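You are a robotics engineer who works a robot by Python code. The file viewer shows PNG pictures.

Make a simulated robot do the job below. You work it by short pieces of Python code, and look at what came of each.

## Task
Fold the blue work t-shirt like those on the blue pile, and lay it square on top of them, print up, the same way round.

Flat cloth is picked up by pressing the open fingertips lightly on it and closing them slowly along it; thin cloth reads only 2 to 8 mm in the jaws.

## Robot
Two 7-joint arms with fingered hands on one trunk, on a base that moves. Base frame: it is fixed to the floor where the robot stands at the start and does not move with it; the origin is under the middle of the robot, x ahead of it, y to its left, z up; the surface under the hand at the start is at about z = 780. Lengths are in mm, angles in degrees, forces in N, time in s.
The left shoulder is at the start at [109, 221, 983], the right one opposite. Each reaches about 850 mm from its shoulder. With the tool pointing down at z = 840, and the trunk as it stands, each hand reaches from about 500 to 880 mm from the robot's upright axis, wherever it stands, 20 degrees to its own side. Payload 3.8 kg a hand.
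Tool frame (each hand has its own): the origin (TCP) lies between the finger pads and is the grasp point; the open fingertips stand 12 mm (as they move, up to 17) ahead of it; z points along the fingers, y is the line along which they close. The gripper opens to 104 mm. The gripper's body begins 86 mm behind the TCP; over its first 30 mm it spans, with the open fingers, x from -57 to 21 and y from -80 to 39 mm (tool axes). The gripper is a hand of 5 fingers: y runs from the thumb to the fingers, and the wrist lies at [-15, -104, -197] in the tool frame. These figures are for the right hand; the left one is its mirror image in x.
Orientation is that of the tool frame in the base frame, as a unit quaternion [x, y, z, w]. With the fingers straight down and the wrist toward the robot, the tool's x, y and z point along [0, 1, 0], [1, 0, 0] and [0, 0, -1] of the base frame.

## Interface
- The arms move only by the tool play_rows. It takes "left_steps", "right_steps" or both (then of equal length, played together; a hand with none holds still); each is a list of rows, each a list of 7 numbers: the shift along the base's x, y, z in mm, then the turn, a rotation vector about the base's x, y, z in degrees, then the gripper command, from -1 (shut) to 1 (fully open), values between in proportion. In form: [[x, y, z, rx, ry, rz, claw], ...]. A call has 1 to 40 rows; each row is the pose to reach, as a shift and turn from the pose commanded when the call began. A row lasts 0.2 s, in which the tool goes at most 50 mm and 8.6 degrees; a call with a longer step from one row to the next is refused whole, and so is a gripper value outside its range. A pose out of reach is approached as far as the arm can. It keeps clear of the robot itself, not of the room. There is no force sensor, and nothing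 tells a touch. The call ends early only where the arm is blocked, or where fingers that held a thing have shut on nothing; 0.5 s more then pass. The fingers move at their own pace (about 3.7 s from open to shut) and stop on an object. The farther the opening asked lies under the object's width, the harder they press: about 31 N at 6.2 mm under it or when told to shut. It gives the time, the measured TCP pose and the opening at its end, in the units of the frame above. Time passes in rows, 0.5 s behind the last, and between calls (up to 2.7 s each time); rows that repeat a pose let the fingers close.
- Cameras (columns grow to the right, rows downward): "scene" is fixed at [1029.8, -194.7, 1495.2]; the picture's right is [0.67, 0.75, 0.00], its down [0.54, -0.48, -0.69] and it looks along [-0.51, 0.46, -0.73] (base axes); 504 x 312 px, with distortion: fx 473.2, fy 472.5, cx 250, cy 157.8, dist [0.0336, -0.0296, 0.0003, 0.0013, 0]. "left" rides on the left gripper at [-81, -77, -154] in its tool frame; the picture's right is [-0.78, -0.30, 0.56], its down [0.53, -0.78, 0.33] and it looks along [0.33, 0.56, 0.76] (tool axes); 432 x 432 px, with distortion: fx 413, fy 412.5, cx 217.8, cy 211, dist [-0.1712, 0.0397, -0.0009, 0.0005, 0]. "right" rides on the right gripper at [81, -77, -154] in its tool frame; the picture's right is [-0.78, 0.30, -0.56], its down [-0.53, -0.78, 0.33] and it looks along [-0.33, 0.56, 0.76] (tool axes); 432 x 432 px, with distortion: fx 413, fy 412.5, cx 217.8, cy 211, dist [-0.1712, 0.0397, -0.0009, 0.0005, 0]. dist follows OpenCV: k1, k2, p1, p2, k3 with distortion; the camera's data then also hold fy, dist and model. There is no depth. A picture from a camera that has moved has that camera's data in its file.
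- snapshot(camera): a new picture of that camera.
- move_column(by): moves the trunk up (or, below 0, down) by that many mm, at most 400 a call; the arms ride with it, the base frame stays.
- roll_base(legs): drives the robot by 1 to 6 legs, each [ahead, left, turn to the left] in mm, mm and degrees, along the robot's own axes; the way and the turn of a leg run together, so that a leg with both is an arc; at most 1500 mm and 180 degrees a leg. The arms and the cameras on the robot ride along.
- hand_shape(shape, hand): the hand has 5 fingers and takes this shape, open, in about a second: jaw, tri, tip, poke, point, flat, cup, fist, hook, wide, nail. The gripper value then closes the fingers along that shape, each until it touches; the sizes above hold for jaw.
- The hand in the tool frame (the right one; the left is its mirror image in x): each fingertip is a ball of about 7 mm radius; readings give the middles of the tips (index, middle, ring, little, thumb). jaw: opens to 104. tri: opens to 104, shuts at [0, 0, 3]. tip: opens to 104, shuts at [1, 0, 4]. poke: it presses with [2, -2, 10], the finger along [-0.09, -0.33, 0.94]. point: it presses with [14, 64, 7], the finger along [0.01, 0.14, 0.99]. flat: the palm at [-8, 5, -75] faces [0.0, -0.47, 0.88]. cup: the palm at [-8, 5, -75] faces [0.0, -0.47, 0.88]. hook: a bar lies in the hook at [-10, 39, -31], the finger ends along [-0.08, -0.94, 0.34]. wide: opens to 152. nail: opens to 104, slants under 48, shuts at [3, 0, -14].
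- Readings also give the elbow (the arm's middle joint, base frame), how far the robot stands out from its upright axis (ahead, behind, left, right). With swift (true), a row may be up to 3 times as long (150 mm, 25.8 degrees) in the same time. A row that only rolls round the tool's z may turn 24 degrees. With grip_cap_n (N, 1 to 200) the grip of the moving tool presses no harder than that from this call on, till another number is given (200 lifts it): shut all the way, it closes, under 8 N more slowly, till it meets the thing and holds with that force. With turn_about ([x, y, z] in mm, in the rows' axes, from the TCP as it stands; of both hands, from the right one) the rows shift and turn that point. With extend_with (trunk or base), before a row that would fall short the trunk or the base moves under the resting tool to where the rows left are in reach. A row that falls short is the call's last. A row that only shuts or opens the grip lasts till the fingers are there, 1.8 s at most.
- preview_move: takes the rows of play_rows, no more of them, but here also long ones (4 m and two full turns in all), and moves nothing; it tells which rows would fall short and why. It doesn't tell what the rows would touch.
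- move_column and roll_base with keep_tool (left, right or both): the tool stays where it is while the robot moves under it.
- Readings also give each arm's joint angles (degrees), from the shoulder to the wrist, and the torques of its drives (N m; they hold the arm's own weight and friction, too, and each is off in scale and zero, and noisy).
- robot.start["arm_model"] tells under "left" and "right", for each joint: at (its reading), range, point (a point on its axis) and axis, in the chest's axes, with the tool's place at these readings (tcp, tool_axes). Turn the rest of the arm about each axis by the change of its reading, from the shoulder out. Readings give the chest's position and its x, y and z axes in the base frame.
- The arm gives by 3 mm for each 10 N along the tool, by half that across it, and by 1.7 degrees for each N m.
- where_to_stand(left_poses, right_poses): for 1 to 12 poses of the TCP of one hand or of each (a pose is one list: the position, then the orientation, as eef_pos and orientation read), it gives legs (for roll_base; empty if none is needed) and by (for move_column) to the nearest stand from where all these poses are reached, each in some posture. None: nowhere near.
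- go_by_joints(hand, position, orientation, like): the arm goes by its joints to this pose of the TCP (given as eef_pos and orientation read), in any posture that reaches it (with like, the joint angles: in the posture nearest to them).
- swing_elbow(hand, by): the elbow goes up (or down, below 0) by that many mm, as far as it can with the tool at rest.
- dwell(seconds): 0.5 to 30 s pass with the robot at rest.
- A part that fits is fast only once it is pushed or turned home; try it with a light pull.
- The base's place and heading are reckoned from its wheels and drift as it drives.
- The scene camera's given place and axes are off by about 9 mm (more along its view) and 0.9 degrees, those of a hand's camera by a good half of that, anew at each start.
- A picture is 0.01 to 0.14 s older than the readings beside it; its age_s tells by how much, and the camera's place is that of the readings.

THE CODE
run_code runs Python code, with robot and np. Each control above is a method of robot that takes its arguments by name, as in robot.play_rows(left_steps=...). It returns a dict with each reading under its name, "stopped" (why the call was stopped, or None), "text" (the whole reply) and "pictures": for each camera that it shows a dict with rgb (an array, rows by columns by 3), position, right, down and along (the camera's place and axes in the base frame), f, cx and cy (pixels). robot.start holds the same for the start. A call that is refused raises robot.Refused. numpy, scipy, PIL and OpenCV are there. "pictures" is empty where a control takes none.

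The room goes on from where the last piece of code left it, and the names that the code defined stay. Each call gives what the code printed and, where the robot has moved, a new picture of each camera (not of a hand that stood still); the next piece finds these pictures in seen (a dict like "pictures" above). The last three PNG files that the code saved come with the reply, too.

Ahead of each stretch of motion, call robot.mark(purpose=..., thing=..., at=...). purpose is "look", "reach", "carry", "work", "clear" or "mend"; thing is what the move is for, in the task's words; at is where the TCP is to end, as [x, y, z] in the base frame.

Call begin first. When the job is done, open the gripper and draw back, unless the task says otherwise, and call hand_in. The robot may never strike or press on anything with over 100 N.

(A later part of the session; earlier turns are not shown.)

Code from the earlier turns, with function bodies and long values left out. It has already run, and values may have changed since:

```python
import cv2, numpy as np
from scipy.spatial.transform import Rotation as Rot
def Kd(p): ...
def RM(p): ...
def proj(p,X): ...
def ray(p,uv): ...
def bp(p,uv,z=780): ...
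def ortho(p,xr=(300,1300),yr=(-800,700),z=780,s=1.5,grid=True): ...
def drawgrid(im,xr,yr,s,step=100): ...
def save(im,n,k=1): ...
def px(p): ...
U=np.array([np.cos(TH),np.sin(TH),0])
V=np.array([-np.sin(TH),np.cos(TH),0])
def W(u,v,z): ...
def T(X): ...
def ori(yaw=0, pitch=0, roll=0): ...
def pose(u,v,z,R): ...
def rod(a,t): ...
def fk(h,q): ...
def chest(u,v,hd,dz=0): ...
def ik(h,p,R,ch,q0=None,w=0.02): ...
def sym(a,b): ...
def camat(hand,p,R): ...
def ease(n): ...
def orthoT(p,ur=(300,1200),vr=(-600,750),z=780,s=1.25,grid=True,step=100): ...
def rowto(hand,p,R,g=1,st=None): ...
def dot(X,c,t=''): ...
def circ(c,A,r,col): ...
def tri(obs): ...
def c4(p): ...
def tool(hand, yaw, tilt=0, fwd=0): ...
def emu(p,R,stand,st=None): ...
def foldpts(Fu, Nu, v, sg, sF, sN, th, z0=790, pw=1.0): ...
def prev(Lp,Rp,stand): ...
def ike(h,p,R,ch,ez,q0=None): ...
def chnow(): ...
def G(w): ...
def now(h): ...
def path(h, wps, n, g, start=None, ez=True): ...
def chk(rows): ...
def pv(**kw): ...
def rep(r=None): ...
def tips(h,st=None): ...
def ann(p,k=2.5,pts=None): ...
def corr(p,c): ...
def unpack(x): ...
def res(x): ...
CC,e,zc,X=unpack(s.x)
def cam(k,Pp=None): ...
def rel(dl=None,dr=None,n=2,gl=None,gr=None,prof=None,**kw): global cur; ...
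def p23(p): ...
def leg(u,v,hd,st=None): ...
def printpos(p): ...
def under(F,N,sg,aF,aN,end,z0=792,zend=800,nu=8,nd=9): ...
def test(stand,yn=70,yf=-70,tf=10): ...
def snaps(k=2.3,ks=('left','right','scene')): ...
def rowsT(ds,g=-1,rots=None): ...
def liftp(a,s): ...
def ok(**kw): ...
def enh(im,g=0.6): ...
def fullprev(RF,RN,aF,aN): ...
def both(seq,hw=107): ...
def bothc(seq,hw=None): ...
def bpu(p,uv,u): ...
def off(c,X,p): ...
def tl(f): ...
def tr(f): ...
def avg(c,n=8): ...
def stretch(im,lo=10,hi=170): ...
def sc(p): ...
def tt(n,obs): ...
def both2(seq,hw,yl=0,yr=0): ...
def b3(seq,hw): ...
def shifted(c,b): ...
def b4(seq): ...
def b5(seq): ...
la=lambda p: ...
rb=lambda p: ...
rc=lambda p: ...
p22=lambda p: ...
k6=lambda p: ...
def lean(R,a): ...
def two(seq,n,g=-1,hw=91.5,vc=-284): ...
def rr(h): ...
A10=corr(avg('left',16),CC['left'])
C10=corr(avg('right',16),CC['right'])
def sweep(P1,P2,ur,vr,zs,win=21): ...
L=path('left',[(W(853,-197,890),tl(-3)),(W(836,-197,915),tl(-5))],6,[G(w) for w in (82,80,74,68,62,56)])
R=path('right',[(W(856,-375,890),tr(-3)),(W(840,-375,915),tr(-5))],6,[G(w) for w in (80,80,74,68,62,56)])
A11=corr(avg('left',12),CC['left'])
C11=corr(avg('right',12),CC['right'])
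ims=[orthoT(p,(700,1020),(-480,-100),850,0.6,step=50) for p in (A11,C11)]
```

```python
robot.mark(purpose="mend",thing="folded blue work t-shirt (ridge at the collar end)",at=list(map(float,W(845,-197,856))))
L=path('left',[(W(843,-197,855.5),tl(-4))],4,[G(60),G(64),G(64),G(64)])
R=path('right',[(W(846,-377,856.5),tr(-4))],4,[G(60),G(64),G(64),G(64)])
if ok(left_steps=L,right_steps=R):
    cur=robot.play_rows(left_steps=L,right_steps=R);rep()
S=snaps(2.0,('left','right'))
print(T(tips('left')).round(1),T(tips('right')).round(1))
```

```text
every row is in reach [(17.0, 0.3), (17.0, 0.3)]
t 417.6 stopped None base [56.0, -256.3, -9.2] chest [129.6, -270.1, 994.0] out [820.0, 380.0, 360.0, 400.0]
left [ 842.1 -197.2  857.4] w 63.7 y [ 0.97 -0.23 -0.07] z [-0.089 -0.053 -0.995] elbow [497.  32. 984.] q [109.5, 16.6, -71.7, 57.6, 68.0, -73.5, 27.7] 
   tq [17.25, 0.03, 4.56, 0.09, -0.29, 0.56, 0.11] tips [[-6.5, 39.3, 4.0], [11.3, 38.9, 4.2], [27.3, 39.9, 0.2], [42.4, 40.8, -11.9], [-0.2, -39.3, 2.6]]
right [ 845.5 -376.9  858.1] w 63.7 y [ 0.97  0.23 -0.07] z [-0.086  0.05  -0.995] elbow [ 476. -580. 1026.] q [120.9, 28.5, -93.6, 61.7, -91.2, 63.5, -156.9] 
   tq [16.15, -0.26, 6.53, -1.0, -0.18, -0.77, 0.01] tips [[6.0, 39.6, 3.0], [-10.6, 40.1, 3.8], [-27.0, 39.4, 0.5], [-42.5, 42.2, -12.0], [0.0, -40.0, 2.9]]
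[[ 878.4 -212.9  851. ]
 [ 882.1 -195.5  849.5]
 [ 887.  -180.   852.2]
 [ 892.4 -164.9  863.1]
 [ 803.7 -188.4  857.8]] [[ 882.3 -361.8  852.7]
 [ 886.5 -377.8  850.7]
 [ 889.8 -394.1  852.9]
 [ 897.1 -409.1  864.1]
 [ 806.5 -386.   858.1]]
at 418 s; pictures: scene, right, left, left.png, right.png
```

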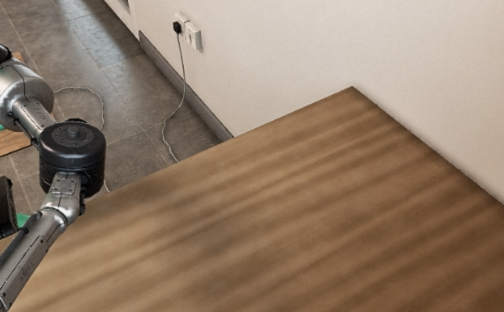

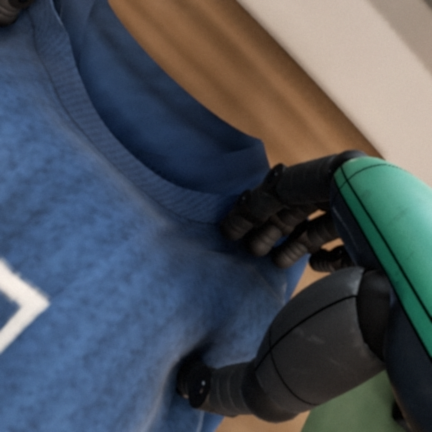

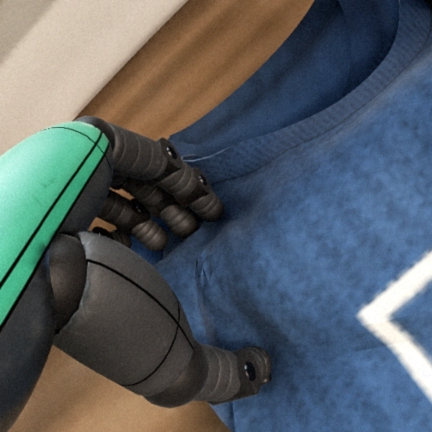

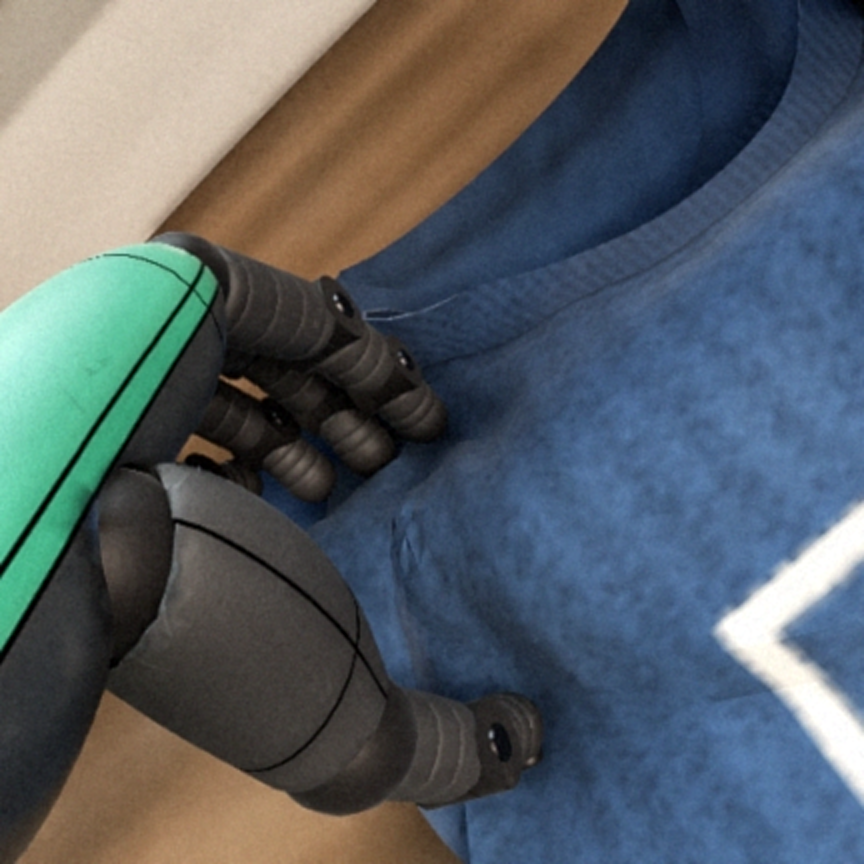

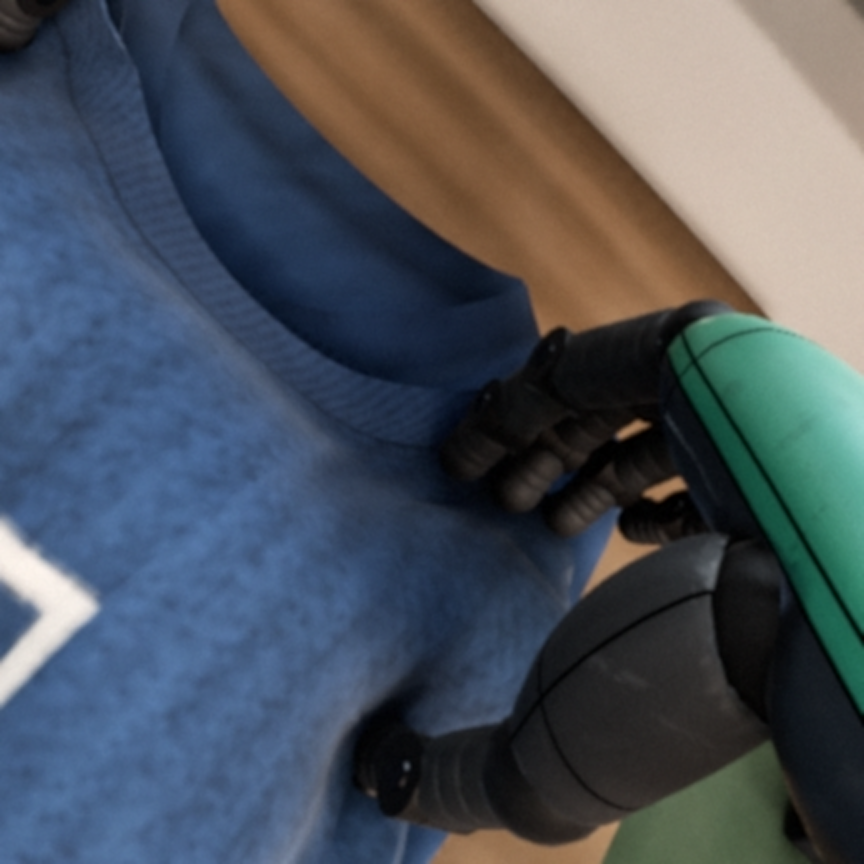

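```python
ws=[58,52,46,40,34,28,22,16,10,4,0,0]
n=len(ws)
def cl():
    return [list(map(float,np.r_[W(-3*min(1,(i+1)/9),0,-2*min(1,(i+1)/3)),np.degrees(Rot.from_rotvec(np.radians(-3*min(1,(i+1)/9))*V).as_rotvec()),G(w)])) for i,w in enumerate(ws)]
cur=robot.play_rows(left_steps=cl(),right_steps=cl());rep()
S=snaps(2.0,('left','right'))
print(T(tips('left')).round(1),T(tips('right')).round(1))
```

```text
t 421.3 stopped None base [56.1, -256.4, -9.2] chest [130.2, -270.2, 993.2] out [800.0, 380.0, 370.0, 420.0]
left [ 839.6 -197.9  855.9] w 10.4 y [ 0.97 -0.23 -0.02] z [-0.029 -0.048 -0.998] elbow [494.  47. 977.] q [108.5, 19.6, -72.1, 64.2, 65.1, -71.5, 31.0] 
   tq [17.29, 0.43, 4.8, -0.27, -0.45, 0.27, 0.15] tips [[-1.0, 14.4, 2.7], [12.6, 12.9, 1.8], [26.9, 9.8, 0.9], [42.8, 10.0, -11.9], [0.8, -3.5, 0.0]]
right [ 843.2 -377.3  855.2] w 9.7 y [ 0.97  0.23 -0.02] z [-0.032  0.05  -0.998] elbow [ 469. -594. 1029.] q [122.4, 31.5, -96.5, 67.7, -93.1, 59.3, -153.1] 
   tq [16.71, -1.26, 6.99, -0.89, -0.04, -0.66, 0.04] tips [[9.0, 15.8, 3.7], [-10.6, 13.2, 4.4], [-27.8, 10.9, 0.3], [-41.9, 11.1, -12.4], [2.9, -4.5, 0.8]]
[[ 853.3 -202.4  853. ]
 [ 855.  -188.8  853.2]
 [ 855.4 -174.1  853.4]
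 [ 859.7 -158.1  865.3]
 [ 836.4 -196.3  855.9]] [[ 856.4 -364.7  851.7]
 [ 858.3 -384.3  850. ]
 [ 860.1 -401.8  853.1]
 [ 863.9 -416.1  865. ]
 [ 838.1 -375.5  854.7]]
at 422 s; pictures: scene, right, left, left.png, right.png
```

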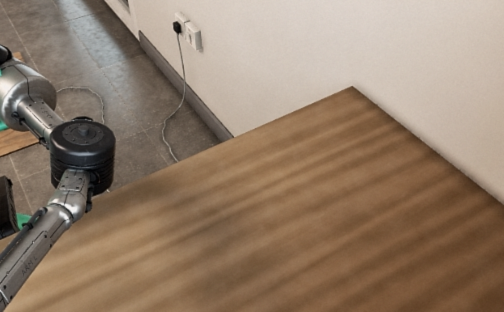

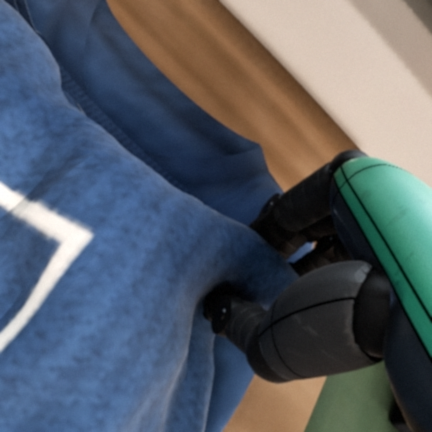

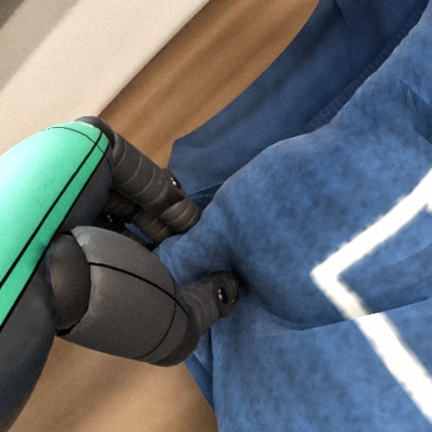

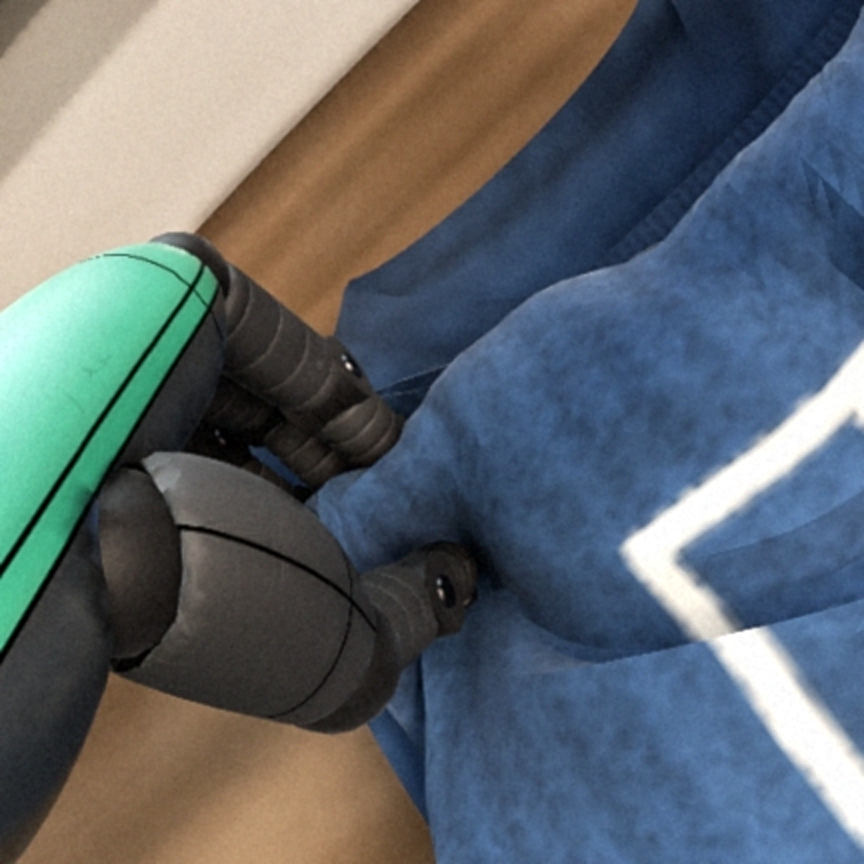

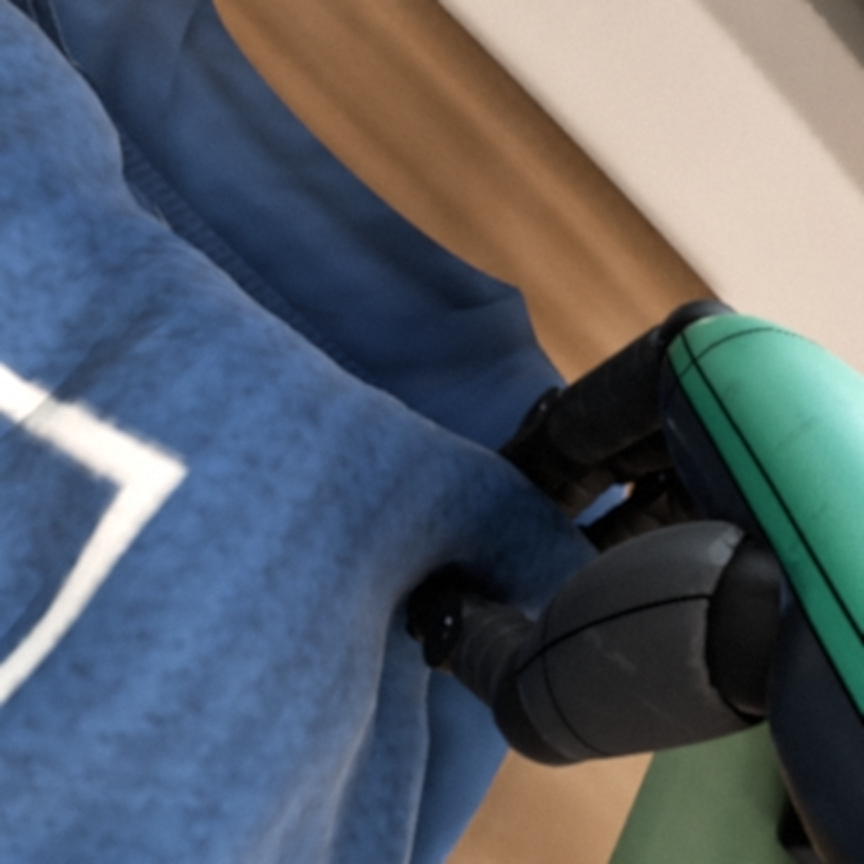

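```python
seq=[(840,872,3),(846,890,8),(865,900,14),(888,901,19),(905,897,22),(903,884,21),(897,871,16),(892,861,10),(892,856,4)]
L=[rowto('left',W(u-2,-197,z),tl(f),-1) for u,z,f in seq];R=[rowto('right',W(u+2,-377.5,z+.5),tr(f),-1) for u,z,f in seq]
if ok(left_steps=L,right_steps=R):
    cur=robot.play_rows(left_steps=L,right_steps=R);rep()
S=snaps(2.0,('left','right'))
```

```text
every row is in reach [(23.0, 6.0), (23.0, 6.0)]
t 423.9 stopped None base [56.1, -256.3, -9.2] chest [129.7, -269.9, 994.7] out [850.0, 380.0, 360.0, 380.0]
left [ 890.1 -196.2  857.7] w 8.6 y [ 0.97 -0.22  0.07] z [ 0.051 -0.089 -0.995] elbow [500.  15. 980.] q [108.5, 13.2, -70.5, 49.3, 64.1, -63.3, 24.1] 
   tq [16.37, -0.31, 3.28, 0.63, 0.08, -0.44, 0.11] tips [[-1.0, 13.9, 4.5], [12.0, 11.1, 3.8], [27.8, 8.3, 0.9], [42.4, 8.9, -12.7], [0.3, -4.0, -0.6]]
right [ 894.2 -376.2  858.1] w 6.8 y [0.97 0.23 0.07] z [ 0.053  0.09  -0.995] elbow [ 485. -561. 1018.] q [118.8, 24.6, -93.7, 52.9, -92.2, 53.8, -160.9] 
   tq [15.57, 0.04, 4.37, -0.39, -0.22, -0.04, 0.01] tips [[7.8, 15.8, 4.6], [-10.4, 12.0, 4.1], [-26.9, 7.5, -0.5], [-41.8, 8.4, -12.5], [5.9, -3.9, 0.2]]
at 424 s; pictures: scene, right, left, left.png, right.png
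```

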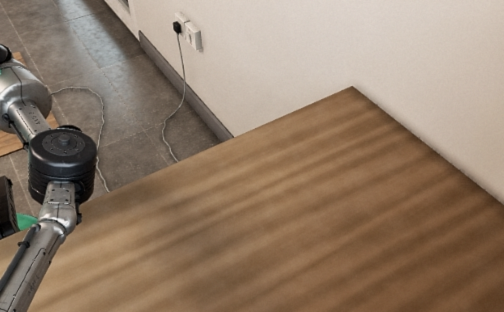

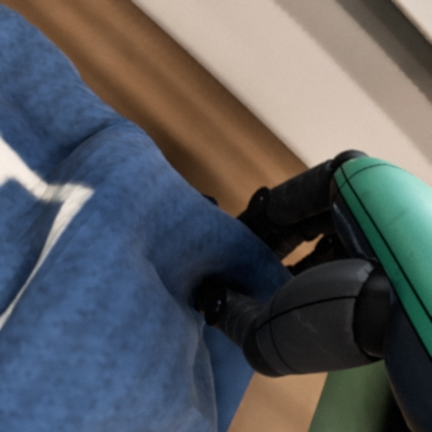

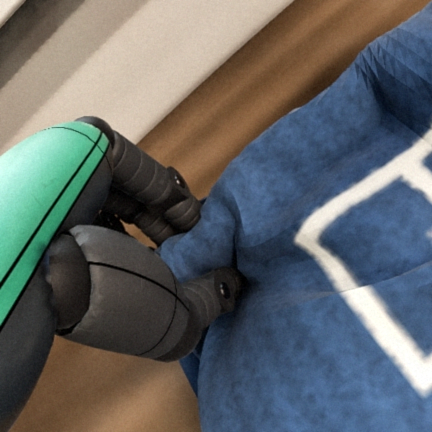

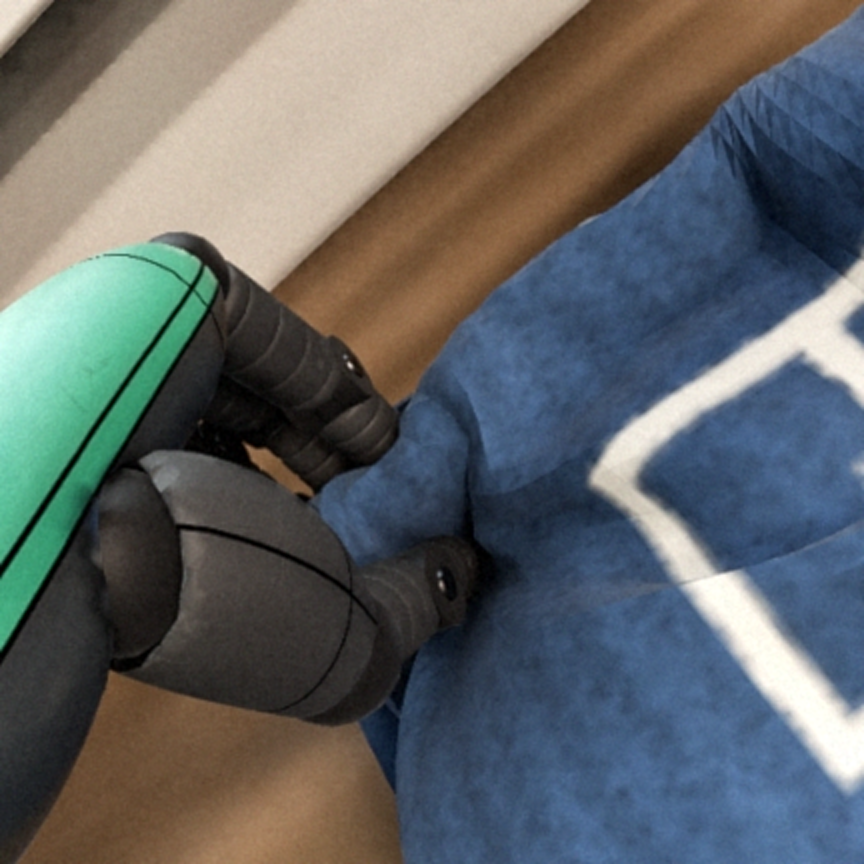

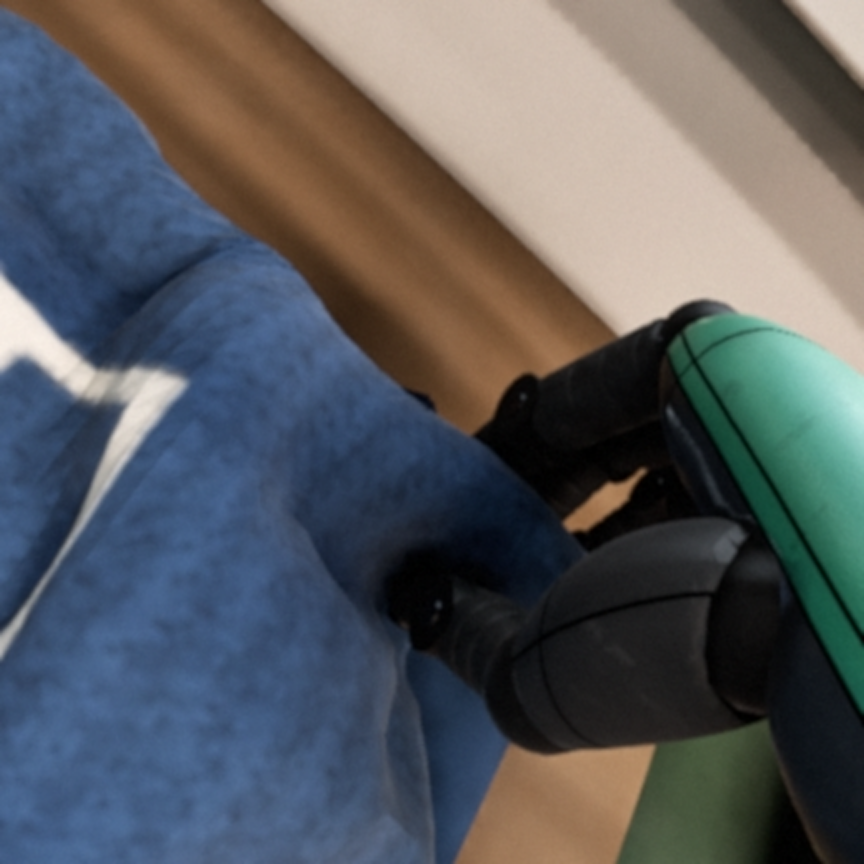

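```python
ws=[8,14,20,26,32,38,44,50]
L=rowsT([(0,0,min(2+i*1.0,5)+(8 if i==7 else 0)) for i in range(8)],g=[G(w) for w in ws])
cur=robot.play_rows(left_steps=L,right_steps=L)
robot.mark(purpose="mend",thing="folded blue work t-shirt (fold edge)",at=list(map(float,W(720,-190,858))))
L=path('left',[(W(880,-196,920),tl(2)),(W(760,-190,985),tl(0)),(W(675,-186,985),tl(0))],10,G(54))
R=path('right',[(W(884,-377,920),tr(2)),(W(762,-384,985),tr(0)),(W(675,-388,985),tr(0))],10,G(54))
if ok(left_steps=L,right_steps=R):
    cur=robot.play_rows(left_steps=L,right_steps=R);rep()
A12=corr(avg('left',10),CC['left']);C12=corr(avg('right',10),CC['right'])
save(stretch(A12['f32'],5,200),'a.png',2.3);save(stretch(C12['f32'],5,200),'b.png',2.3)
ims=[orthoT(p,(560,1020),(-480,-100),845,0.6,step=50) for p in (A12,C12)]
save(stretch(np.hstack(ims),0,220),'o.png')
```

```text
every row is in reach [(39.0, 0.8), (39.0, 0.9)]
t 429.6 stopped None base [56.0, -256.3, -9.2] chest [130.0, -269.9, 994.5] out [650.0, 380.0, 450.0, 500.0]
left [ 674.9 -186.2  986.1] w 54.0 y [ 0.97 -0.22  0.  ] z [-0.014 -0.07  -0.997] elbow [ 456.  127. 1024.] q [117.6, 36.3, -64.1, 102.5, 74.4, -92.3, 51.3] 
   tq [15.13, -0.26, 6.61, -2.14, -0.58, 0.54, 0.17] tips [[-6.7, 34.9, 3.4], [11.1, 34.3, 3.8], [27.4, 33.8, 0.1], [42.8, 36.5, -12.4], [-0.6, -35.1, 3.3]]
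right [ 675.4 -387.3  985.2] w 53.6 y [0.97 0.23 0.  ] z [-0.012  0.068 -0.998] elbow [ 384. -682. 1075.] q [138.9, 53.1, -89.8, 105.9, -89.4, 76.9, -136.1] 
   tq [11.62, -2.68, 7.9, -3.15, -0.47, -0.74, 0.01] tips [[6.4, 33.9, 2.5], [-10.8, 34.5, 4.0], [-27.6, 34.8, 1.2], [-42.4, 37.0, -11.8], [0.2, -34.9, 3.1]]
at 430 s; pictures: scene, right, left, a.png, b.png, o.png
```

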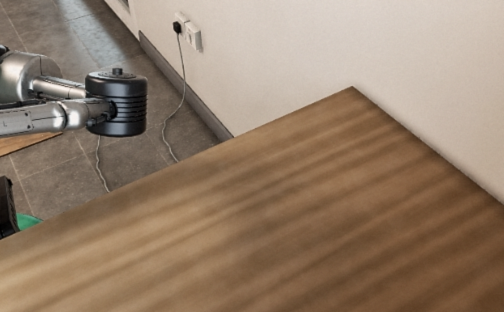

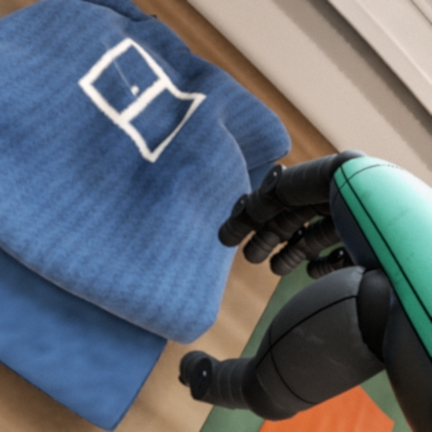

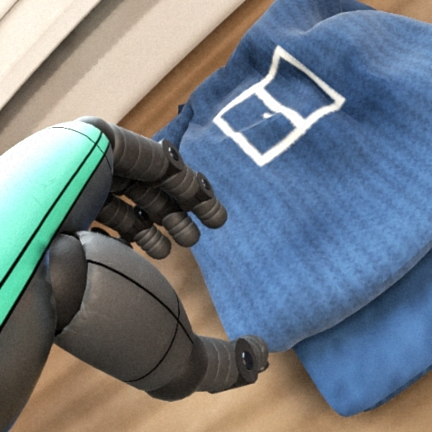

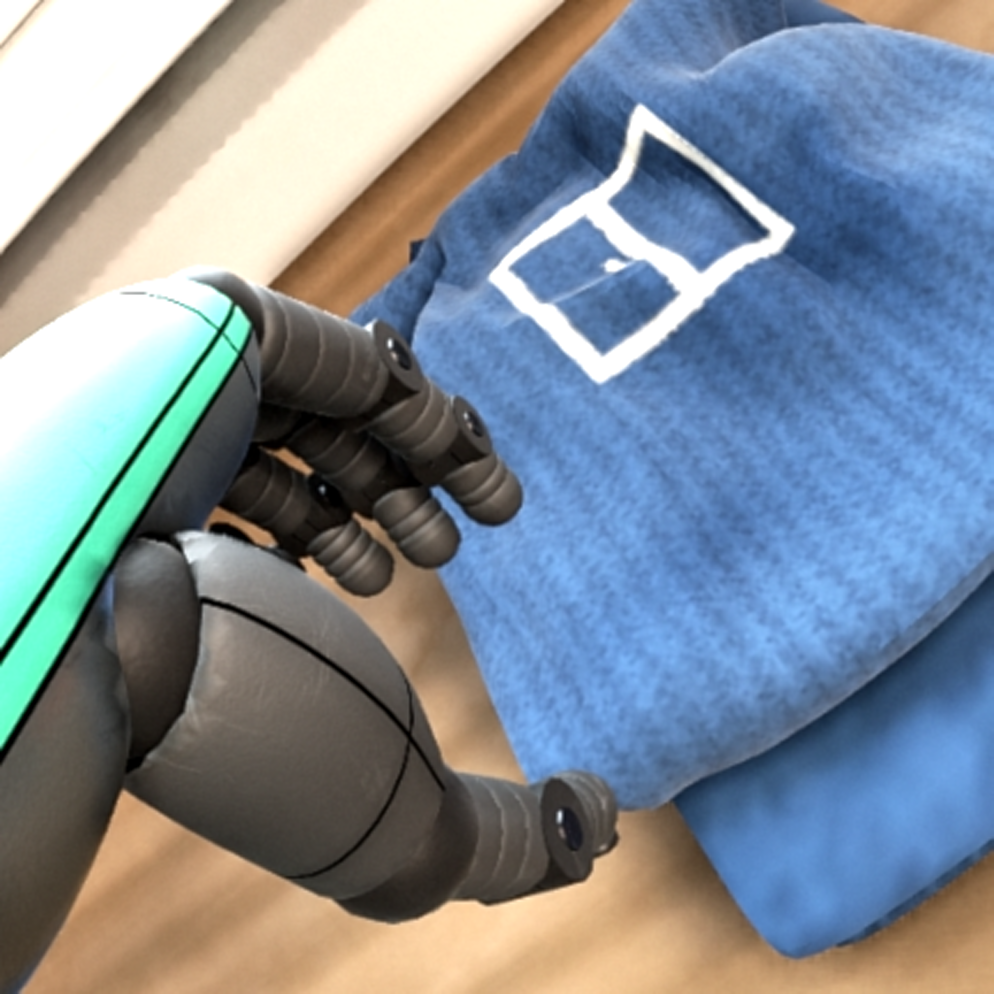

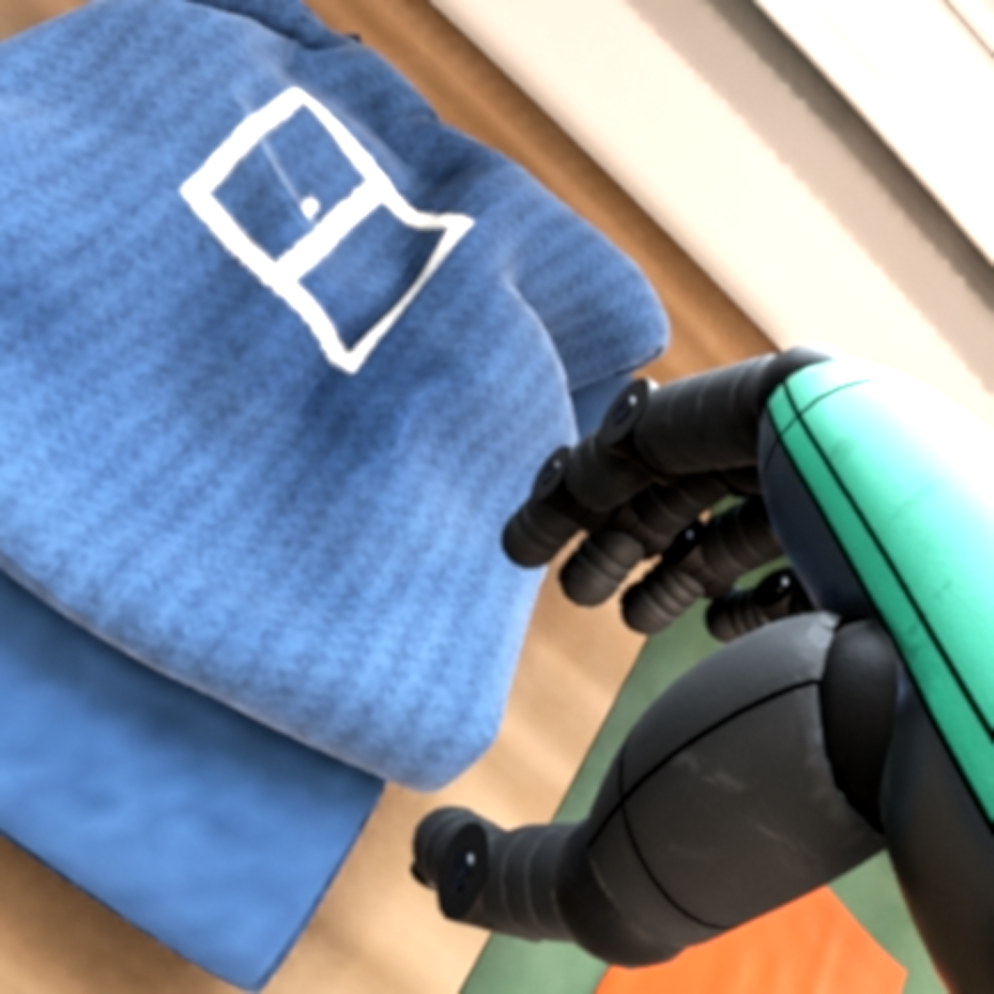

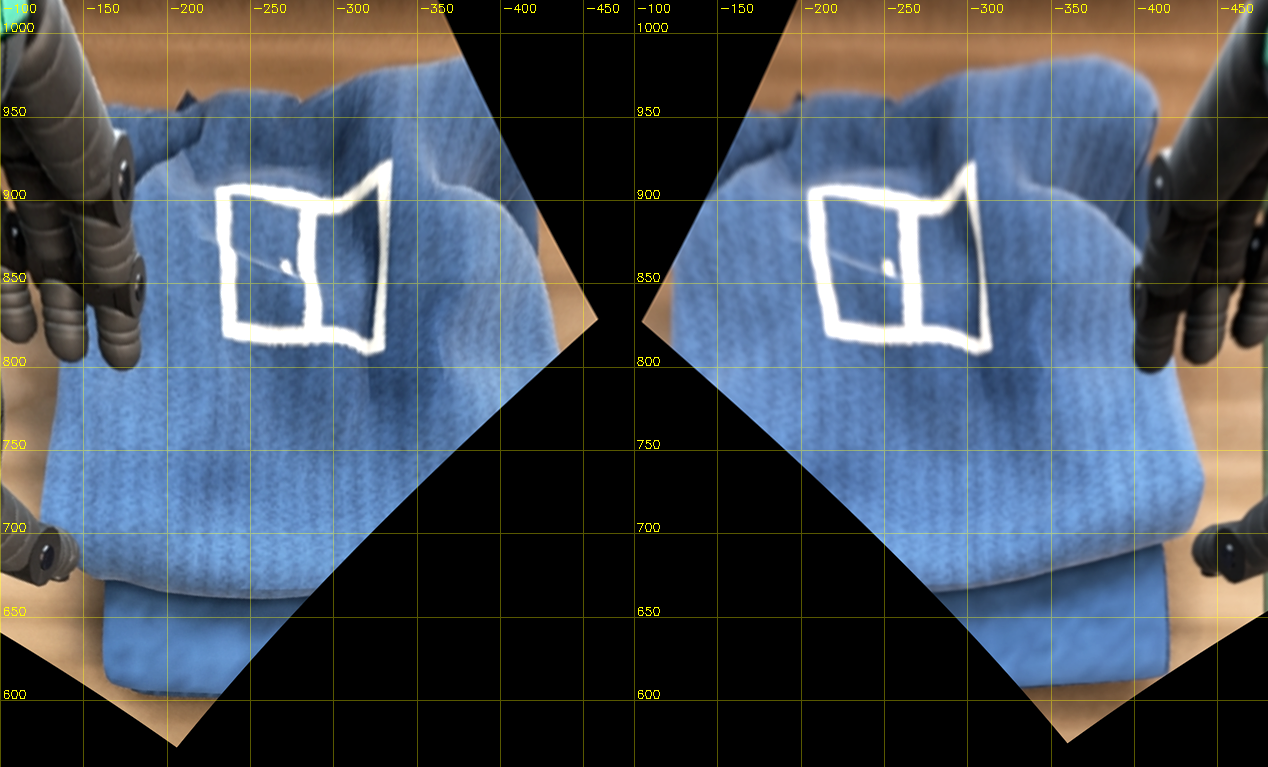

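```python
robot.mark(purpose="mend",thing="folded blue work t-shirt (fold edge)",at=list(map(float,W(678,-190,859))))
L=path('left',[(W(672,-189,900),tl(14)),(W(676,-190,859),tl(18))],7,G(50))
R=path('right',[(W(690,-385,900),tr(14)),(W(698,-384,860),tr(18))],7,G(50))
if ok(left_steps=L,right_steps=R):
    cur=robot.play_rows(left_steps=L,right_steps=R);rep()
S=snaps(2.0,('left','right'))
print(T(tips('left')).round(1),T(tips('right')).round(1))
```

```text
every row is in reach [(23.0, 3.5), (23.0, 3.5)]
t 431.5 stopped None base [56.0, -256.3, -9.2] chest [129.8, -270.0, 994.4] out [660.0, 380.0, 490.0, 540.0]
left [ 676.1 -189.7  859.4] w 49.7 y [ 0.93 -0.2   0.31] z [ 0.288 -0.132 -0.948] elbow [421. 177. 952.] q [100.7, 48.9, -73.7, 126.2, 41.6, -73.2, 67.8] 
   tq [12.19, 1.17, 6.45, -0.54, -0.73, 0.45, 0.14] tips [[-6.4, 32.3, 3.7], [11.0, 32.1, 4.2], [27.6, 33.4, 0.2], [42.4, 34.6, -11.3], [0.3, -33.2, 2.9]]
right [ 697.8 -384.5  860.9] w 50.0 y [0.93 0.19 0.3 ] z [ 0.28   0.139 -0.95 ] elbow [ 359. -717. 1014.] q [125.0, 64.2, -99.1, 124.7, -127.4, 53.5, -115.3] 
   tq [10.27, -1.88, 7.43, -1.5, -0.62, -0.51, 0.07] tips [[6.3, 31.0, 4.4], [-11.1, 32.6, 4.6], [-27.8, 33.2, 0.6], [-41.8, 33.8, -12.3], [0.2, -32.8, 2.1]]
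[[ 705.8 -202.8  866.3]
 [ 709.7 -185.9  864.6]
 [ 713.6 -169.5  867.7]
 [ 714.7 -153.8  878. ]
 [ 646.2 -183.3  846.3]] [[ 726.5 -371.7  866.6]
 [ 732.  -388.3  865.6]
 [ 735.3 -404.9  868.3]
 [ 735.4 -420.2  879.7]
 [ 667.8 -390.4  848.9]]
at 432 s; pictures: scene, right, left, left.png, right.png
```

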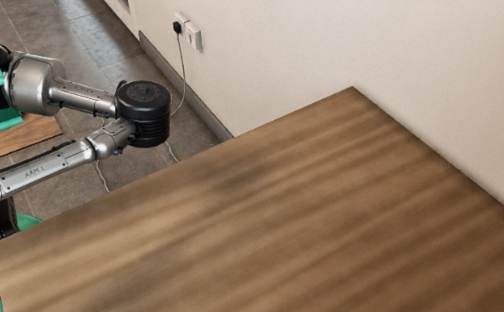

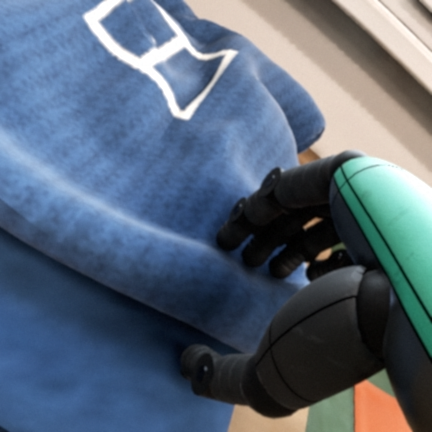

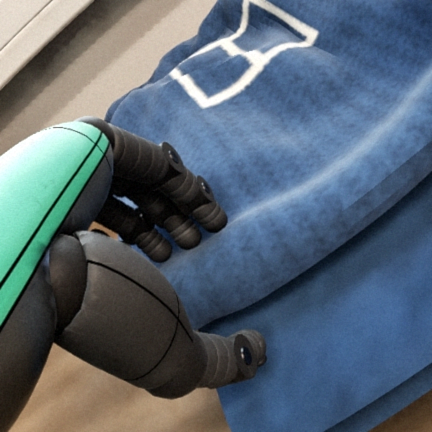

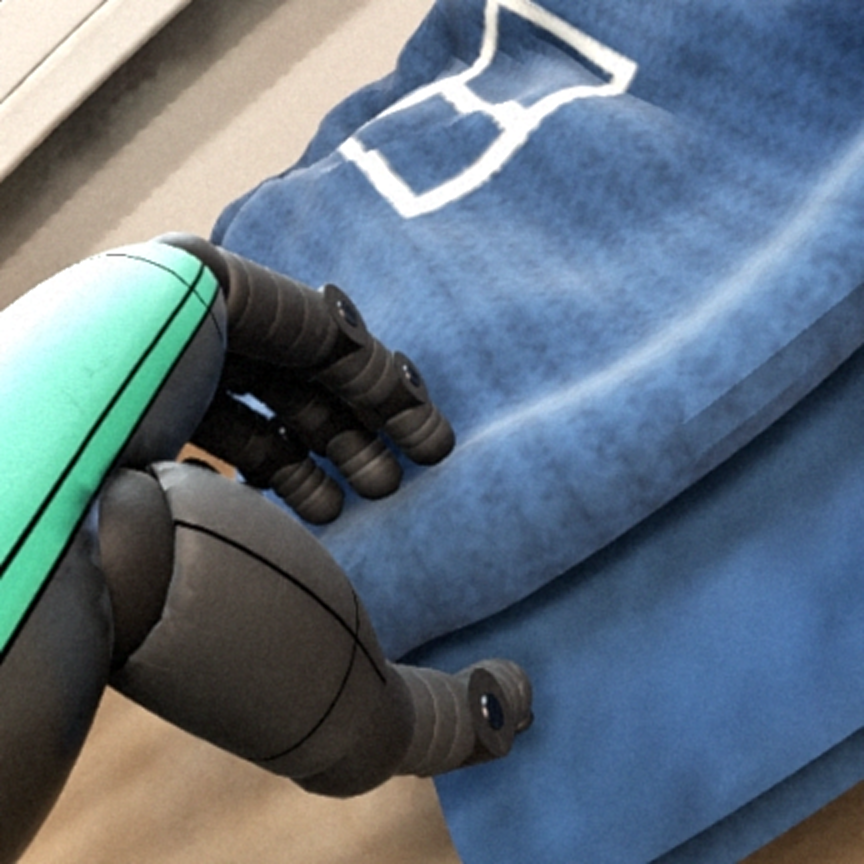

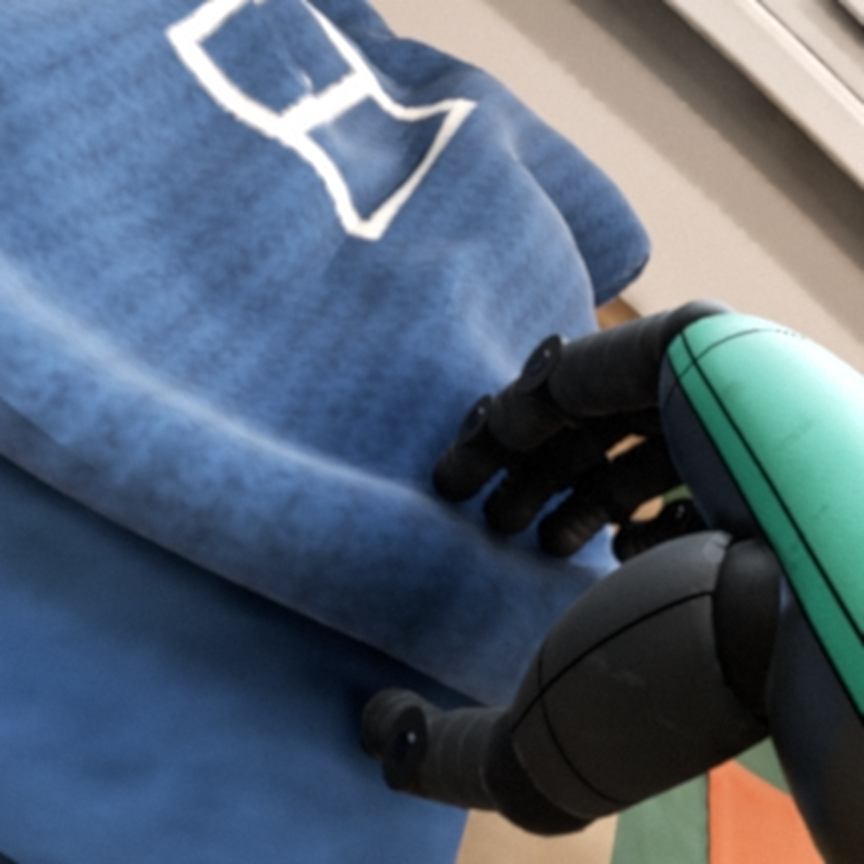

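```python
ws=[44,38,32,26,20,14,8,2,0,0]
gg=[G(w) for w in ws];pr=[.12,.25,.38,.5,.63,.76,.88,1,1,1]
rel((13,-1,-4),(13,1,-4),gl=gg,gr=gg,prof=pr);rep()
S=snaps(2.0,('left','right'))
```

```text
t 434.8 stopped None base [56.1, -256.3, -9.2] chest [129.1, -269.9, 994.3] out [660.0, 380.0, 480.0, 540.0]
left [ 688.1 -192.4  857.5] w 12.6 y [ 0.93 -0.2   0.31] z [ 0.289 -0.131 -0.948] elbow [425. 172. 949.] q [100.3, 47.6, -73.8, 123.5, 41.1, -71.9, 66.6] 
   tq [11.33, 1.23, 5.01, -1.42, -0.4, -0.11, 0.12] tips [[-1.6, 15.5, 4.0], [12.5, 13.6, 2.8], [28.3, 11.4, 0.1], [42.5, 11.8, -12.2], [-1.1, -2.1, -1.7]]
right [ 710.  -384.1  859.2] w 11.5 y [0.93 0.19 0.31] z [ 0.285  0.139 -0.949] elbow [ 367. -712. 1014.] q [124.2, 62.5, -99.0, 122.0, -127.7, 52.5, -115.9] 
   tq [9.07, -1.9, 5.5, -0.5, -0.1, -0.34, 0.02] tips [[6.5, 17.0, 5.0], [-11.5, 14.9, 4.9], [-27.4, 11.6, 1.9], [-41.2, 10.5, -11.5], [3.0, -3.0, -1.1]]
at 435 s; pictures: scene, right, left, left.png, right.png
```

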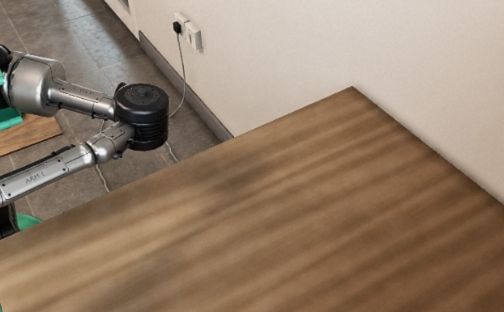

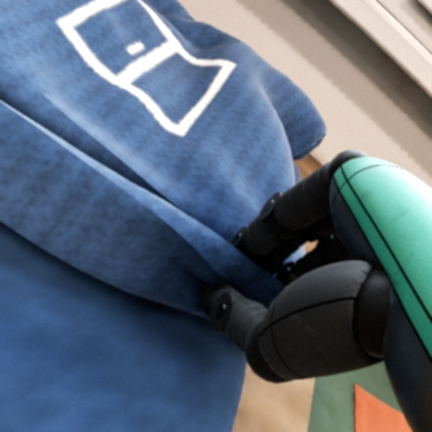

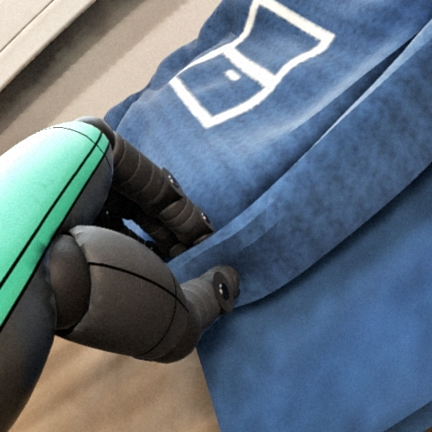

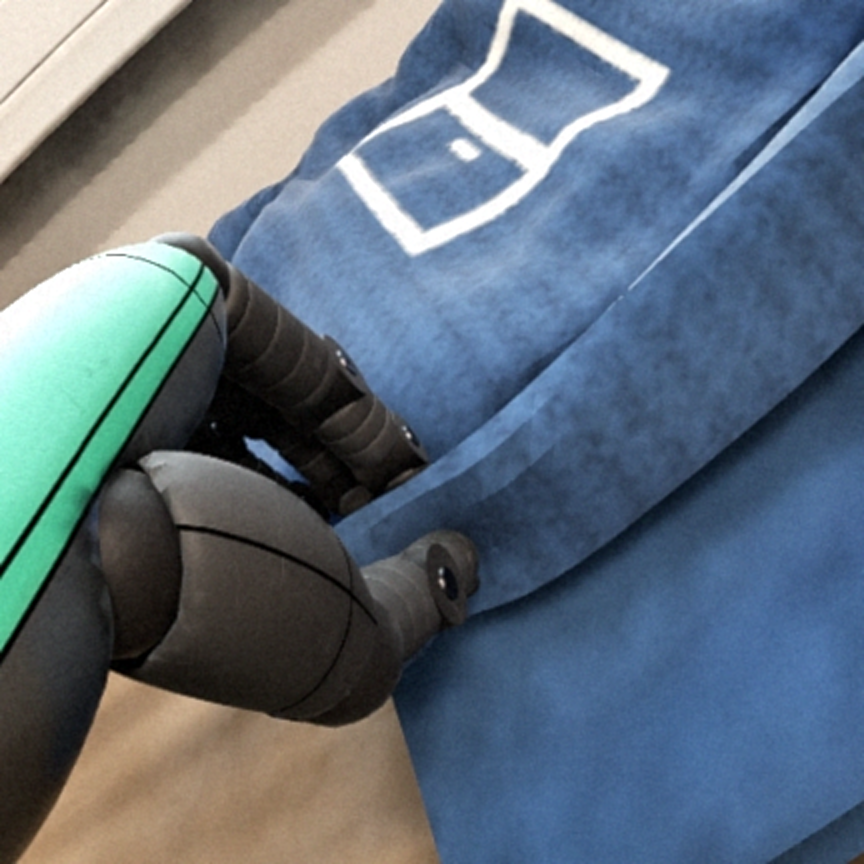

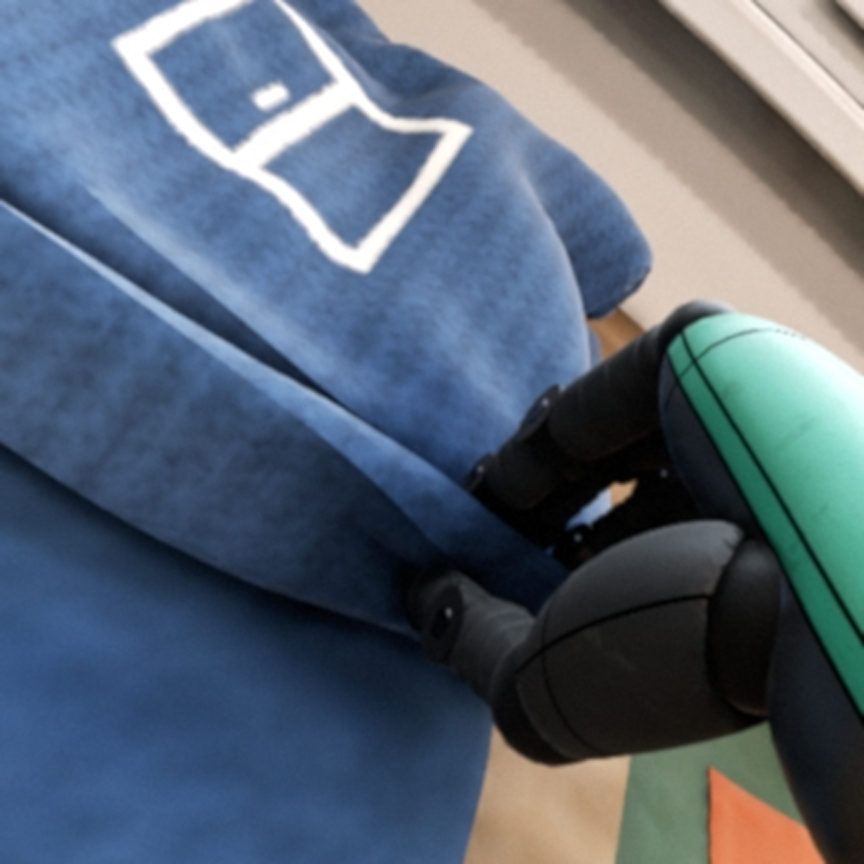

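```python
robot.mark(purpose="mend",thing="folded blue work t-shirt (draw flat)",at=list(map(float,W(634,-196,868))))
L=path('left',[(W(680,-193,872),tl(18)),(W(634,-196,872),tl(14))],8,-1)
R=path('right',[(W(700,-385,873),tr(18)),(W(642,-390,873),tr(14))],8,-1)
if ok(left_steps=L,right_steps=R):
    cur=robot.play_rows(left_steps=L,right_steps=R);rep()
A13=corr(avg('left',8),CC['left']);C13=corr(avg('right',8),CC['right'])
save(stretch(A13['f32'],5,200),'a.png',2.3);save(stretch(C13['f32'],5,200),'b.png',2.3)
ims=[orthoT(p,(560,1020),(-480,-100),850,0.6,step=50) for p in (A13,C13)]
save(stretch(np.hstack(ims),0,220),'o.png')
```

```text
every row is in reach [(9.0, 0.8), (11.0, 0.8)]
t 437.4 stopped None base [56.0, -256.3, -9.2] chest [130.7, -270.1, 993.1] out [590.0, 380.0, 480.0, 550.0]
left [ 635.  -194.3  868.8] w 11.2 y [ 0.95 -0.2   0.24] z [ 0.219 -0.118 -0.969] elbow [423. 177. 961.] q [103.4, 48.7, -72.0, 131.2, 48.4, -80.3, 70.1] 
   tq [13.04, 0.25, 6.55, -1.45, -0.81, 0.36, 0.18] tips [[-0.9, 16.1, 3.8], [11.0, 12.7, 3.5], [26.8, 9.6, 0.1], [42.9, 10.8, -12.1], [-0.9, -1.9, 0.5]]
right [ 643.5 -389.5  869.7] w 9.0 y [0.95 0.2  0.24] z [ 0.216  0.117 -0.969] elbow [ 334. -730. 1017.] q [129.6, 69.4, -98.3, 133.6, -120.3, 60.3, -116.4] 
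   tq [10.1, -2.54, 7.56, -2.03, -0.58, -0.53, 0.01] tips [[7.1, 16.0, 4.6], [-10.8, 12.8, 4.4], [-28.1, 9.3, 1.2], [-42.3, 9.2, -12.5], [4.7, -3.4, 0.6]]
at 438 s; pictures: scene, right, left, a.png, b.png, o.png
```

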